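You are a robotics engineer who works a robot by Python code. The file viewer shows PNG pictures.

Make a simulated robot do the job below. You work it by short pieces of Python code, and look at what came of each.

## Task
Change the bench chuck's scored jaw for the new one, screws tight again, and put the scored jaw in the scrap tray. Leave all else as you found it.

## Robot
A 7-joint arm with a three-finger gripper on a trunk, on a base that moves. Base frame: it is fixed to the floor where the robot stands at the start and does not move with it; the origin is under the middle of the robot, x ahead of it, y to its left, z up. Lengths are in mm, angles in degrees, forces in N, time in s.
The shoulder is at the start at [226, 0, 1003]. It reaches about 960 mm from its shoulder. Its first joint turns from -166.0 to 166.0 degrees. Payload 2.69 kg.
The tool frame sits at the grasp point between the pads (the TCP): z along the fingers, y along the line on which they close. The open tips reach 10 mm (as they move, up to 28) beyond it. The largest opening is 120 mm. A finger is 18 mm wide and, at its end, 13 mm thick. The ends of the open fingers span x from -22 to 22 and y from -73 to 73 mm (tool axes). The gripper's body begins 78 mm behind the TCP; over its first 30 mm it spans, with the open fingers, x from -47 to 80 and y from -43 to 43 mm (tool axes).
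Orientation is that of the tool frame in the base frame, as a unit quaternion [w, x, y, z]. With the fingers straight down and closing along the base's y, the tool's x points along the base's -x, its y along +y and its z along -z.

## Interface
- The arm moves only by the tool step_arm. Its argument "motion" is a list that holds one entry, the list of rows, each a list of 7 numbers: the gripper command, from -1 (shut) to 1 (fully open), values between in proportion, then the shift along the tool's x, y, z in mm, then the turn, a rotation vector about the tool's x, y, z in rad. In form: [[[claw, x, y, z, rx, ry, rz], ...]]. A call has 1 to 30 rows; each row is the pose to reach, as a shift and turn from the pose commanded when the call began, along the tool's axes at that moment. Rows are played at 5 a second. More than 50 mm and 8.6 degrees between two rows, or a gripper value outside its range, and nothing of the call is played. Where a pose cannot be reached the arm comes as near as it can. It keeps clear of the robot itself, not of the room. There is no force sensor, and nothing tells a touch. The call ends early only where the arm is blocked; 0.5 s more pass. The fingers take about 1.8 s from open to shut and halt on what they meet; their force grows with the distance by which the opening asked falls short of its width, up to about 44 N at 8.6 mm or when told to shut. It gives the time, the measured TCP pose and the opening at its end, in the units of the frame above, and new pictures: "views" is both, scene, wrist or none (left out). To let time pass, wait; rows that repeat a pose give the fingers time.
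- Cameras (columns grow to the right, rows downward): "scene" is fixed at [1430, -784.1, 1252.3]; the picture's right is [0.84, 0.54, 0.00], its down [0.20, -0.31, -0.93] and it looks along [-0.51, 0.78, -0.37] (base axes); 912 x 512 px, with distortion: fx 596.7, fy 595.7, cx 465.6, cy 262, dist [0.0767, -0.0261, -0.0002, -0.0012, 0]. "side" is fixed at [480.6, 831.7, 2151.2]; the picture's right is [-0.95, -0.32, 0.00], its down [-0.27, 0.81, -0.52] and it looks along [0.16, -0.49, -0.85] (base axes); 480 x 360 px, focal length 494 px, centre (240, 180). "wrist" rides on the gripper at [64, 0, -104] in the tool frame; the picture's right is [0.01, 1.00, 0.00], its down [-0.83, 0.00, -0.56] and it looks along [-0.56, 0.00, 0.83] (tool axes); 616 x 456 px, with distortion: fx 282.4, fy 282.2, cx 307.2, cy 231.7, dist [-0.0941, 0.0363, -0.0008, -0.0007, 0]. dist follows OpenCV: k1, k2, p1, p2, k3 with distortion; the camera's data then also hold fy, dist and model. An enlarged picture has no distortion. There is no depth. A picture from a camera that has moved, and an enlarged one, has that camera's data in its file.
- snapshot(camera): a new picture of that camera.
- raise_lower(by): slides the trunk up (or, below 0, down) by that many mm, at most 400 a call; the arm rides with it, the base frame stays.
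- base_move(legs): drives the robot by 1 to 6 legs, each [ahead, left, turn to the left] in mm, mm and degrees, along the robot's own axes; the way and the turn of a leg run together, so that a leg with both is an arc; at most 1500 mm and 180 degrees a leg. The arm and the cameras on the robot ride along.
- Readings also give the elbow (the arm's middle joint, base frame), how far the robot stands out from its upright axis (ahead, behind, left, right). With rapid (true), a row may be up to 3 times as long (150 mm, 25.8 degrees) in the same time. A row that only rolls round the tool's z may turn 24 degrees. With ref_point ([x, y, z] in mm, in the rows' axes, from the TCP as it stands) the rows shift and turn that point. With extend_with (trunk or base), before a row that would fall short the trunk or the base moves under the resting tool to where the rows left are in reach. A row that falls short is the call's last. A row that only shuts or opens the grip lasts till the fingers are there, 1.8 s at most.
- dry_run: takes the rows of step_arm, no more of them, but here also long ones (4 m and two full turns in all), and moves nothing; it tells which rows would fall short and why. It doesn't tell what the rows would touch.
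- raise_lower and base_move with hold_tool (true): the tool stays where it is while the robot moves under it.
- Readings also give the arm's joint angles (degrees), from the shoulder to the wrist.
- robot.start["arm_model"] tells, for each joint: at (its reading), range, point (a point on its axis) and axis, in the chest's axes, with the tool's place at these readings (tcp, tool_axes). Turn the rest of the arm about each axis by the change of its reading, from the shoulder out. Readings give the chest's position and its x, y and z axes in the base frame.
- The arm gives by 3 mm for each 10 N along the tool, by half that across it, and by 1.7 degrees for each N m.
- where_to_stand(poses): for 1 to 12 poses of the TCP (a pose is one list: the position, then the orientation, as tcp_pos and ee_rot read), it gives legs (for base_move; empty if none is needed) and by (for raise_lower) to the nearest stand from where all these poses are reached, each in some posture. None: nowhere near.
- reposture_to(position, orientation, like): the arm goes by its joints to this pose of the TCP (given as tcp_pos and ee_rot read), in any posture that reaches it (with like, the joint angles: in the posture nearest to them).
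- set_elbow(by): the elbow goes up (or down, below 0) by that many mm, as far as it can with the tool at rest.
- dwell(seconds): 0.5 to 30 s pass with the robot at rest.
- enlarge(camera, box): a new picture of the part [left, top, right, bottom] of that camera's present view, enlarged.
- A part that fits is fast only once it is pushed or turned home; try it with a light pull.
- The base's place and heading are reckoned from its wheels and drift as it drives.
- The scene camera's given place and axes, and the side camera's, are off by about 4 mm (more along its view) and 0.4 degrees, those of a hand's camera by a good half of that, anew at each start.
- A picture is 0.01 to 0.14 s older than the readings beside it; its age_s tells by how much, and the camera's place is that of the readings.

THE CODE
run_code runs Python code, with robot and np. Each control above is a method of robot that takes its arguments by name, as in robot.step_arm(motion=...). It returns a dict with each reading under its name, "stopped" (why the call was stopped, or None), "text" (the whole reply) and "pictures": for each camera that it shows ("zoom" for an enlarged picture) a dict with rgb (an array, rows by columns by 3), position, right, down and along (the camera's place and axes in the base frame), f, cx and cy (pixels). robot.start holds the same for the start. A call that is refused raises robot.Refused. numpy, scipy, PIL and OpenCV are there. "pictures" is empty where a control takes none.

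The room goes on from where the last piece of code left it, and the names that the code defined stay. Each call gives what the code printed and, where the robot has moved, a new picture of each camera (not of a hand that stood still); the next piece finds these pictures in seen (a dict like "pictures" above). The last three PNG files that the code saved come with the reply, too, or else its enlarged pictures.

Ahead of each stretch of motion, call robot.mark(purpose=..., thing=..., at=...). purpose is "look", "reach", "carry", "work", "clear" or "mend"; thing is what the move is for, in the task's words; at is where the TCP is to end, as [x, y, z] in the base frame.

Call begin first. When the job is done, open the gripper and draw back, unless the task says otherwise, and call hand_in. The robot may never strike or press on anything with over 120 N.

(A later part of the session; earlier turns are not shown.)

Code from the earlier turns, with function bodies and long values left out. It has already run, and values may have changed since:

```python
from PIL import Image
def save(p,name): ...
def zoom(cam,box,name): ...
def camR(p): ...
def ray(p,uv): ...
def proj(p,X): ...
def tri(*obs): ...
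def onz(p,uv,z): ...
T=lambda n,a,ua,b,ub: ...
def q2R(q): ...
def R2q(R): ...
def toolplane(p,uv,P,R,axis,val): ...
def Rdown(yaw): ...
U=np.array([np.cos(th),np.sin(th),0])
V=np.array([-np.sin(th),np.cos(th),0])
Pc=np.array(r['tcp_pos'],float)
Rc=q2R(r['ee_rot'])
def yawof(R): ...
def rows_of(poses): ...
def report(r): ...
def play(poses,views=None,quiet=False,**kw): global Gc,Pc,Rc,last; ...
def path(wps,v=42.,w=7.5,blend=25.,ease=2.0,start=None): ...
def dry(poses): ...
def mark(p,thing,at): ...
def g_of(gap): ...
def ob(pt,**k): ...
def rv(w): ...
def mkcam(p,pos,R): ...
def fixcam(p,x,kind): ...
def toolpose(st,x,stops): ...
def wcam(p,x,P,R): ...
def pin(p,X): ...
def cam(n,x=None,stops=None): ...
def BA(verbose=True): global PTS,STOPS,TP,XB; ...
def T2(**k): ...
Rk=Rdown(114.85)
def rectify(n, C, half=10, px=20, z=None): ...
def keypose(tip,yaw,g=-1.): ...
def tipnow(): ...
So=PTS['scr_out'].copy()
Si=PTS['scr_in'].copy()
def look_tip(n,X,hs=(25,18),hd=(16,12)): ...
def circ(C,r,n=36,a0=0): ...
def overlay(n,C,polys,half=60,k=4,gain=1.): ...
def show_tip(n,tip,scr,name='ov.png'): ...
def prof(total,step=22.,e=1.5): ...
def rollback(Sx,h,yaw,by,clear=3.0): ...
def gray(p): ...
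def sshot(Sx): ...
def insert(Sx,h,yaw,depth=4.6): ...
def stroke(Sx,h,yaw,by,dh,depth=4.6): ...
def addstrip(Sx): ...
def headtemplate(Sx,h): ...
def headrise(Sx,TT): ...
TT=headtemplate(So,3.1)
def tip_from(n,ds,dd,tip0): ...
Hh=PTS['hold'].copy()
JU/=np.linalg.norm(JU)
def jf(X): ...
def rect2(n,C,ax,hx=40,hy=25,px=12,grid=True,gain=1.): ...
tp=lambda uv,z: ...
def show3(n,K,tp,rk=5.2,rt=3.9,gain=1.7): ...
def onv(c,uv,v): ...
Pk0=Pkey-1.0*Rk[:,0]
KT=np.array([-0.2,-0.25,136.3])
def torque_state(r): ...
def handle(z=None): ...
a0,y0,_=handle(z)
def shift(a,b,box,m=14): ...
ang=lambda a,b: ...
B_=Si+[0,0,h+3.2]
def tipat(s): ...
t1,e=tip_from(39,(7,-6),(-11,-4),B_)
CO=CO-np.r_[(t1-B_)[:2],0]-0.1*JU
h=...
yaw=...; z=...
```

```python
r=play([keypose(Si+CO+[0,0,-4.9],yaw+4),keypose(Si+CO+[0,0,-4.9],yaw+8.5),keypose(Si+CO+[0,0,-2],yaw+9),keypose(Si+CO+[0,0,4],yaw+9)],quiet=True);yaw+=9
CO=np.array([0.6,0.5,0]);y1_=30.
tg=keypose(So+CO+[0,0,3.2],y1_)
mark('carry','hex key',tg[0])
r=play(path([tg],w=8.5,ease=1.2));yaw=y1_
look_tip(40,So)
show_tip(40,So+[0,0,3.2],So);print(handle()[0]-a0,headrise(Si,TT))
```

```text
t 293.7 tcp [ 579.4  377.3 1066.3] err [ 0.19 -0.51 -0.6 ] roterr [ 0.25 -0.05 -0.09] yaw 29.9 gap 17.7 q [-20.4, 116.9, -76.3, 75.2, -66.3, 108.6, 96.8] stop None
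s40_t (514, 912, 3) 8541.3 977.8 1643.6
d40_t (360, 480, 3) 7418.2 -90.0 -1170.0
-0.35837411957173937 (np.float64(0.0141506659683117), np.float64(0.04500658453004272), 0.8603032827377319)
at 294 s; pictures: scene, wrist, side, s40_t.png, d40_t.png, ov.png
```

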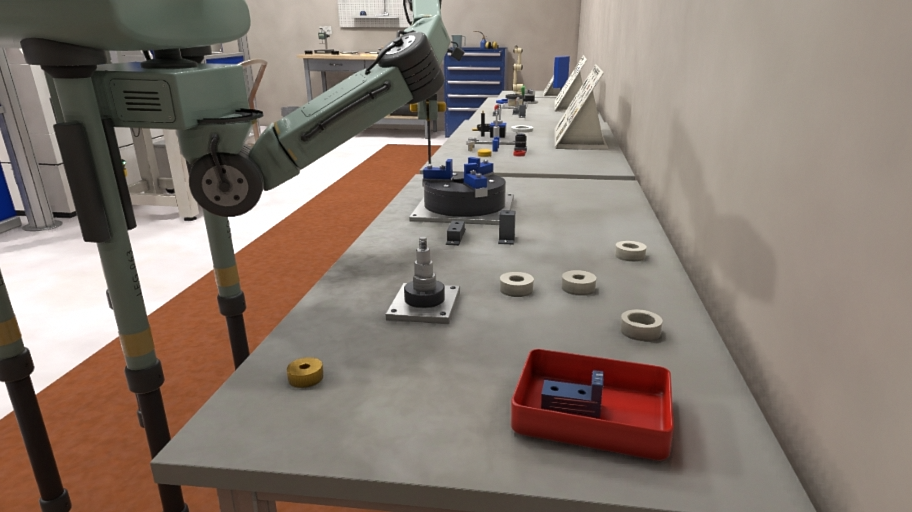

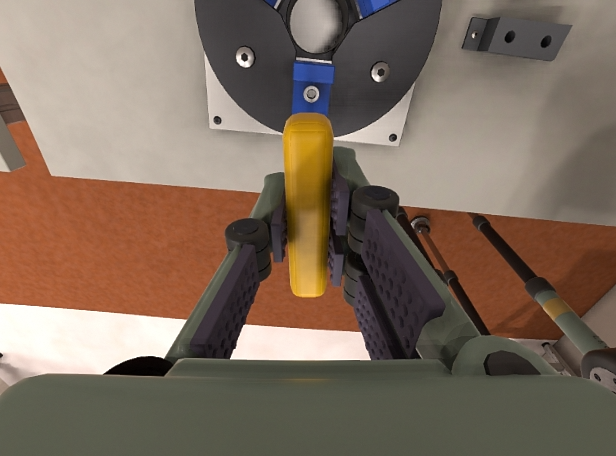

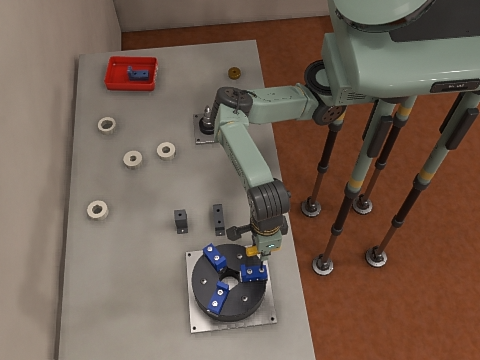

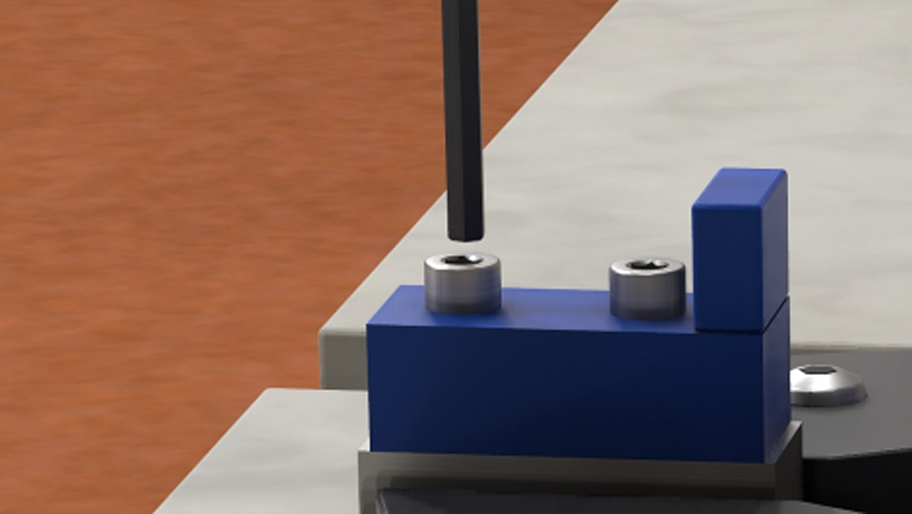

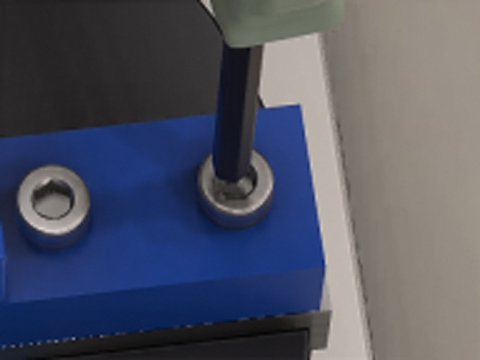

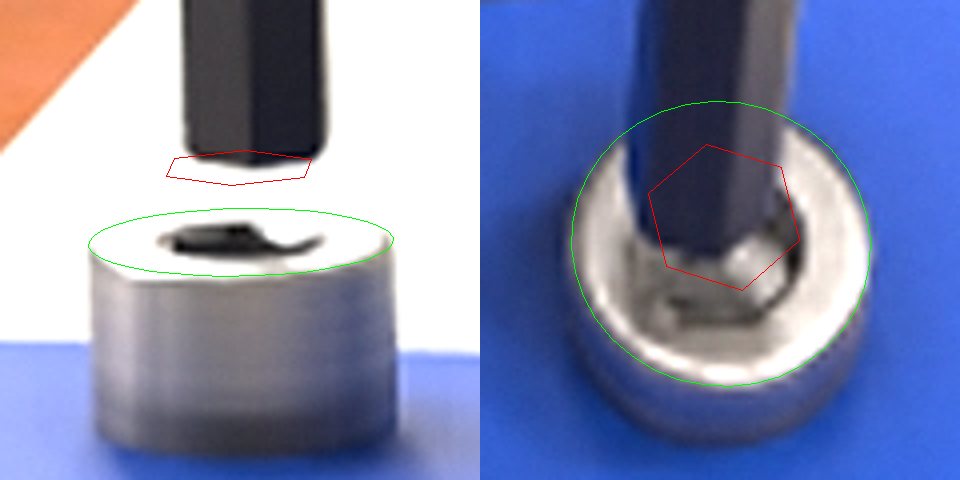

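```python
zoom('wrist',[285,70,340,120],'w40_s')
Image.fromarray(rect2('w40_s',Si,np.array([1.,0,0]),10,10,22,grid=False,gain=1.2)).save('rect.png')
t0=So+[0,0,3.2];t1,e=tip_from(40,(18,-19),(-23,-25),t0);print(t1-t0,e)
CO=CO-0.9*np.r_[(t1-t0)[:2],0];print(CO)
mark('work','outer jaw screw',keypose(So+CO+[0,0,-5.2],yaw)[0])
if insert(So,0,yaw,5.2):
    r=play([keypose(So+CO+[0,0,-5.2],yaw-a) for a in (4,9,14,18,21)],quiet=True);yaw-=21
    gv,tw,z=torque_state(r)
    for i in range(3):
        if tw<-2.8 or r['stopped']: break
        r=play([keypose(So+CO+[0,0,-5.2],yaw-3.5),keypose(So+CO+[0,0,-5.2],yaw-7)],quiet=True);yaw-=7
        gv,tw,z=torque_state(r)
    save(z,'h.png')
```

```text
w40_s (456, 616, 3) 2421.0 260.6 1427.0
[ 1.22 -0.38  1.04] [0.02 0.02]
[-0.5   0.84  0.  ]
 insert err [ 1.28  1.25 -0.3 ]
yaw 9.0 give 3.29 twist -1.71 dy -0.26 gap 18.5 err [ 1.65  0.95 -0.2 ] j7 114.2 None
yaw 2.0 give 3.16 twist -2.20 dy -0.32 gap 18.9 err [0.47 1.17 0.2 ] j7 120.9 None
yaw -5.0 give 3.40 twist -4.53 dy -0.82 gap 20.1 err [0.1 0.9 0.3] j7 127.7 None
at 297 s; pictures: scene, wrist, side, w40_s.png, rect.png, h.png
```

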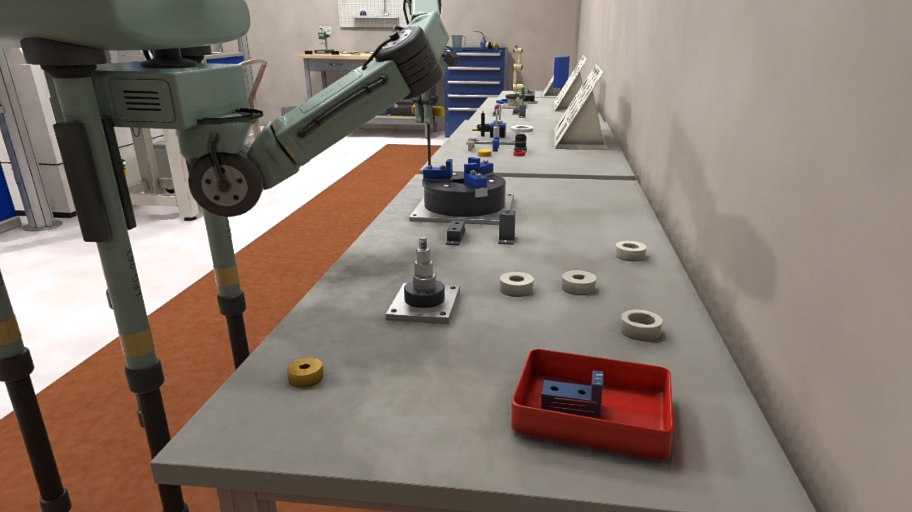

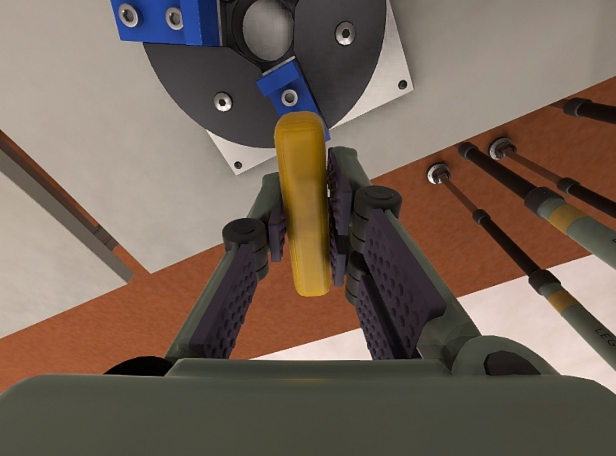

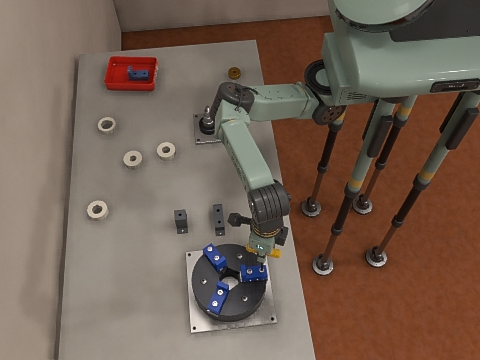

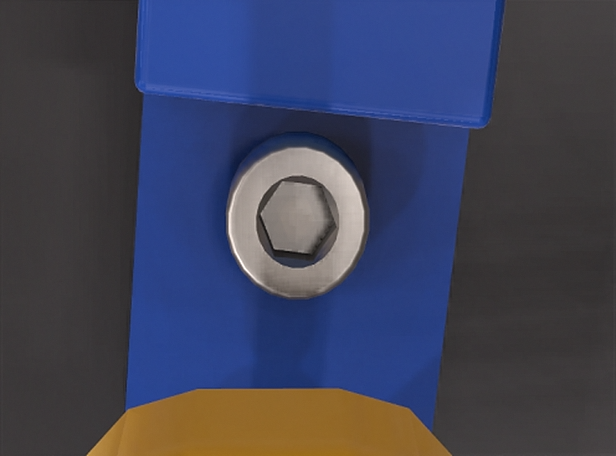

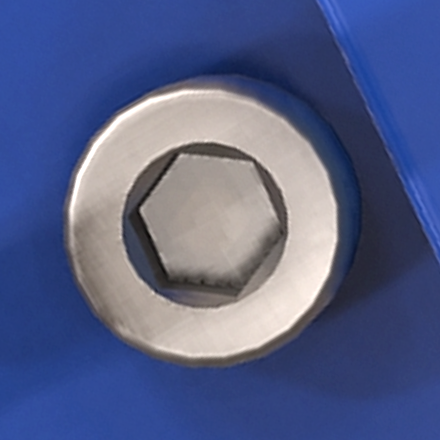

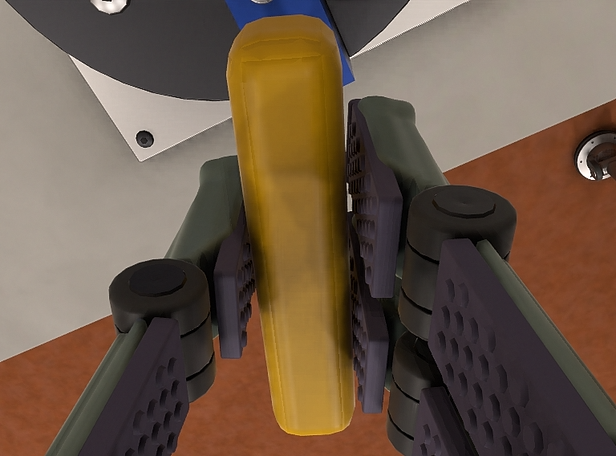

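```python
ps=[keypose(So+CO+[0,0,-5.2],yaw+5),keypose(So+CO+[0,0,-5.2],yaw+10.5),keypose(So+CO+[0,0,-2],yaw+11)];yaw+=11
tg=keypose(Hh+[0,0,6],114.85)
mark('carry','hex key',Pk0)
pp=path([keypose(So+CO+[0,0,8],yaw)+(8,),keypose(So+CO+[0,0,34],yaw+3)+(20,),keypose([770,315,962],92),keypose(Hh+[0,0,50],113),tg+(22,)],w=8.5,blend=16,start=ps[-1])
print(len(pp),[(p[0]+p[1]@KT).round().tolist() for p in pp])
r=play(ps+pp)
look_tip(41,Hh,hs=(20,16))
pol=[(circ(Hh,4.6),'lime'),(circ(tipnow(),3.4,6,yawof(Rc)+30),'red')]
Image.fromarray(np.hstack([overlay('s41_t',Hh,pol,half=60,k=4,gain=1.5),overlay('d41_t',Hh,pol,half=60,k=4,gain=1.8)])).save('ov.png')
```

```text
19 [[578.0, 378.0, 927.0], [578.0, 378.0, 933.0], [578.0, 378.0, 949.0], [588.0, 375.0, 961.0], [607.0, 369.0, 961.0], [626.0, 362.0, 962.0], [645.0, 356.0, 962.0], [664.0, 350.0, 962.0], [683.0, 343.0, 962.0], [703.0, 337.0, 962.0], [722.0, 331.0, 962.0], [741.0, 325.0, 962.0], [760.0, 318.0, 962.0], [786.0, 307.0, 956.0], [819.0, 290.0, 943.0], [849.0, 275.0, 928.0], [853.0, 273.0, 907.0], [853.0, 273.0, 891.0], [853.0, 273.0, 885.0]]
t 302.1 tcp [ 853.   275.3 1022.4] err [-0.28  1.79  0.6 ] roterr [-0.1   0.06 -0.26] yaw 114.6 gap 17.7 q [13.4, 108.4, -71.7, 83.4, -72.7, 109.4, -14.7] stop None
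s41_t (514, 912, 3) 9438.2 -198.6 1032.6
d41_t (360, 480, 3) 7418.2 1140.0 -345.0
at 302 s; pictures: scene, wrist, side, s41_t.png, d41_t.png, ov.png
```

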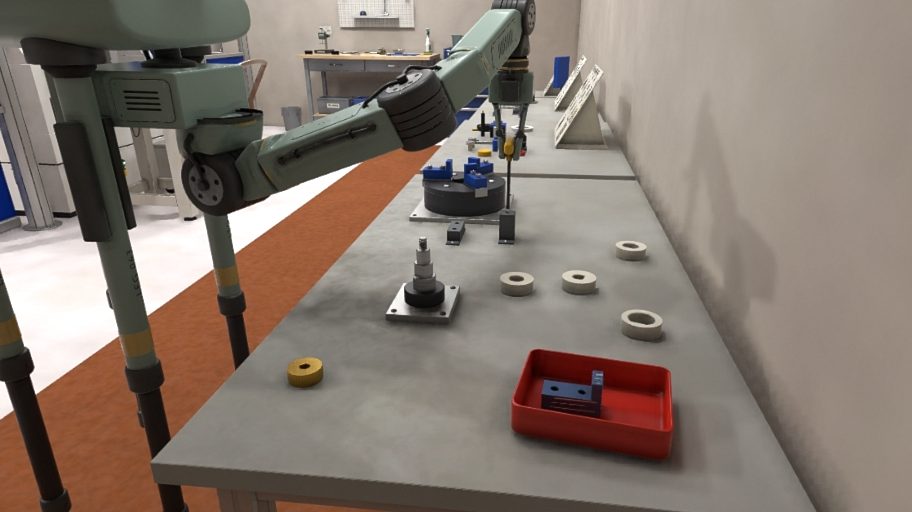

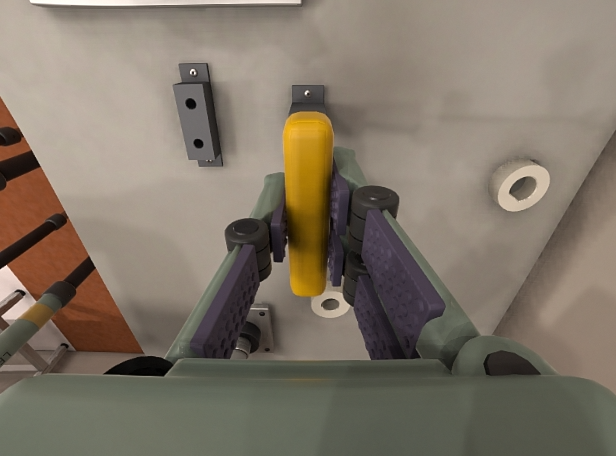

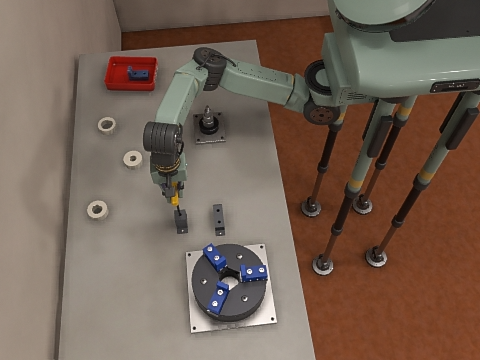

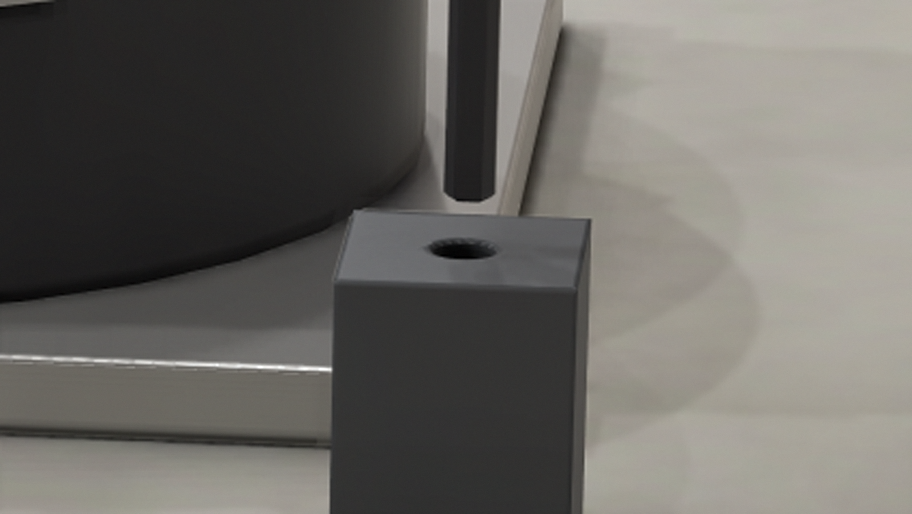

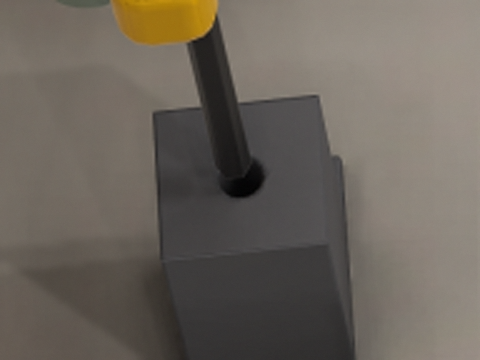

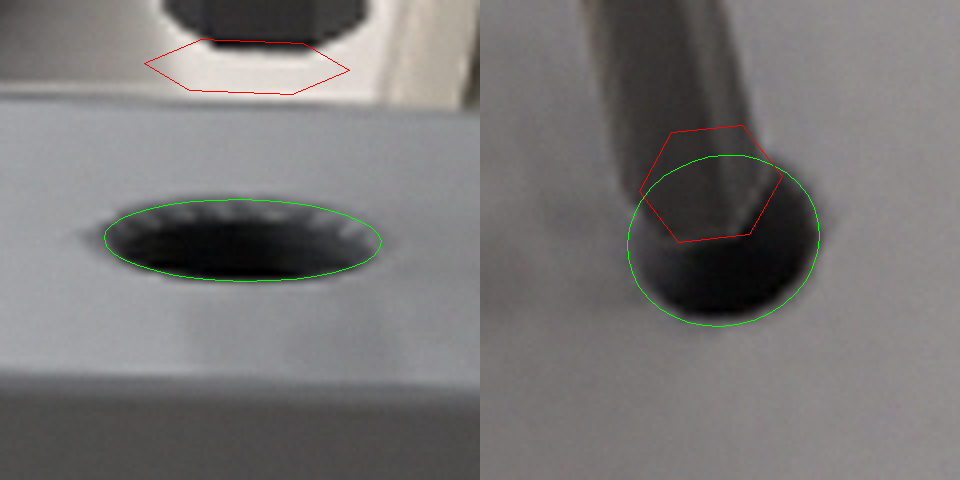

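```python
t0=tipnow();t1,e=tip_from(41,(19,-42),(-17,0),t0);print(t1-t0,e)
Pa=Pc-np.r_[(t1-t0)[:2],0];Pe=Pa.copy();Pe[2]=959.4
r=play([(Pa-[0,0,2],Rk,-1)]+path([(Pe,Rk,-1)],v=16,ease=1.5,start=(Pa-[0,0,2],Rk,-1)))
if abs(r['tcp_pos'][2]-Pc[2])<3:
    Pend=Pe+[0,0,110]-U*130-V*110
    mark('clear','hex key',Pend)
    r=play([(Pe,Rk,g_of(40))]+path([(Pe+[0,0,70],Rk,g_of(50),25),(Pend,Rk,1.0)],blend=25,start=(Pe,Rk,g_of(40))),views='both')
zoom('scene',[400,140,540,250],'f1');zoom('side',[165,180,290,335],'f2');zoom('scene',[495,335,690,470],'f3')
```

```text
[0.33 0.79 1.3 ] [0.07 0.07]
t 304.0 tcp [853.5 274.7 958.5] err [ 0.55  1.98 -0.9 ] roterr [-0.1   0.06 -0.26] yaw 114.6 gap 17.7 q [16.1, 106.2, -77.7, 89.8, -73.4, 101.9, -13.5] stop None
t 307.1 tcp [ 779.8  119.7 1068.6] err [-0.47  0.99 -0.8 ] roterr [ 0.25 -0.03  0.06] yaw 114.9 gap 120.0 q [36.5, 112.7, -56.0, 110.7, -54.7, 110.0, -3.2] stop None
f1 (514, 912, 3) 2792.4 435.3 570.0
f2 (360, 480, 3) 1148.6 269.0 0.0
f3 (514, 912, 3) 2285.3 -25.7 -277.6
at 307 s; pictures: scene, wrist, side, f1.png, f2.png, f3.png
```

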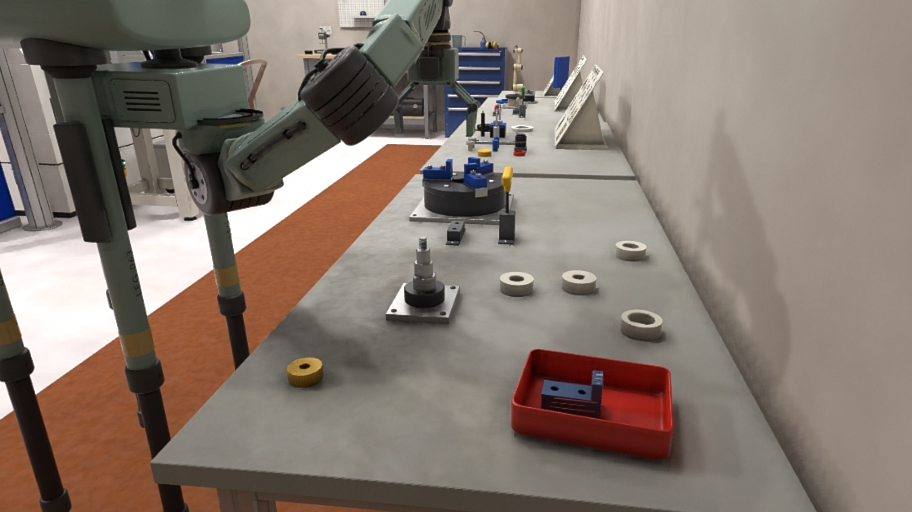

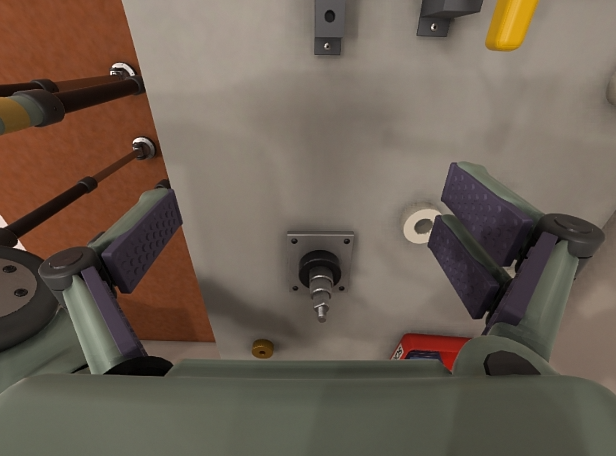

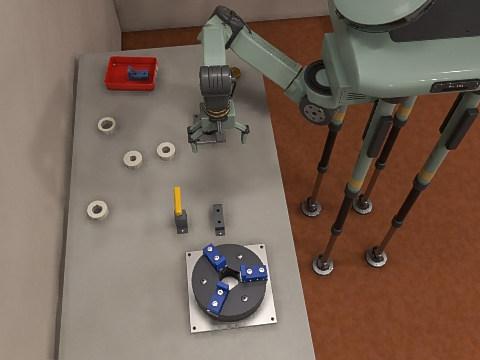

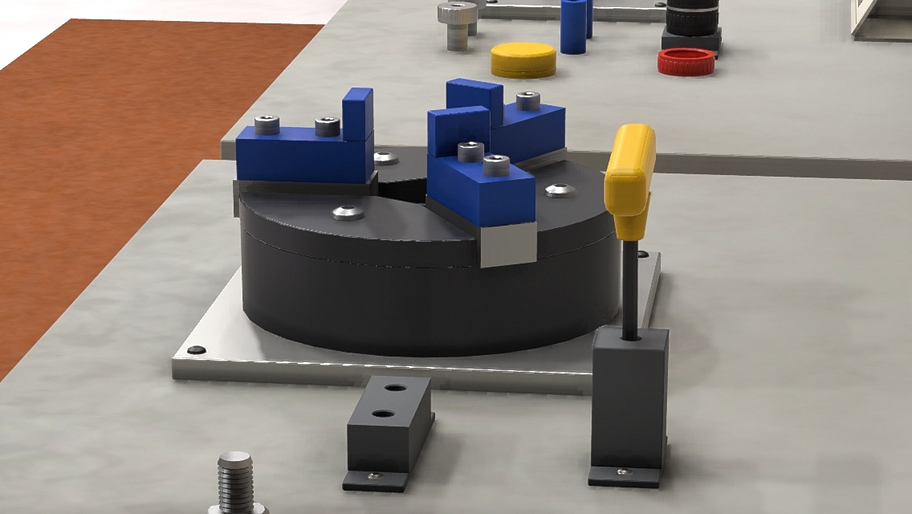

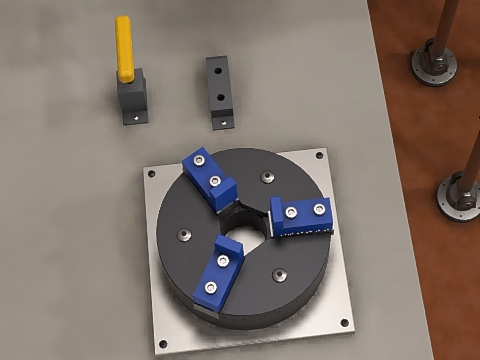

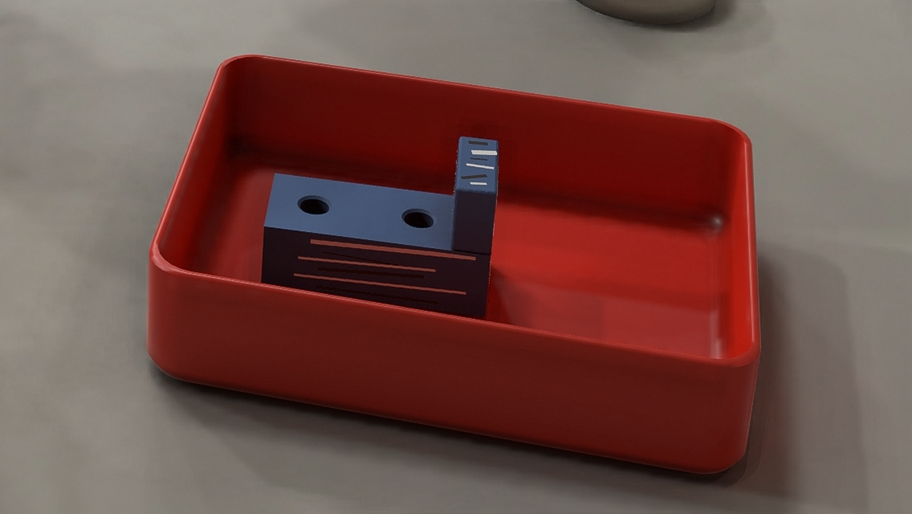

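Request:
hand_in()

```text
Handed in.
```

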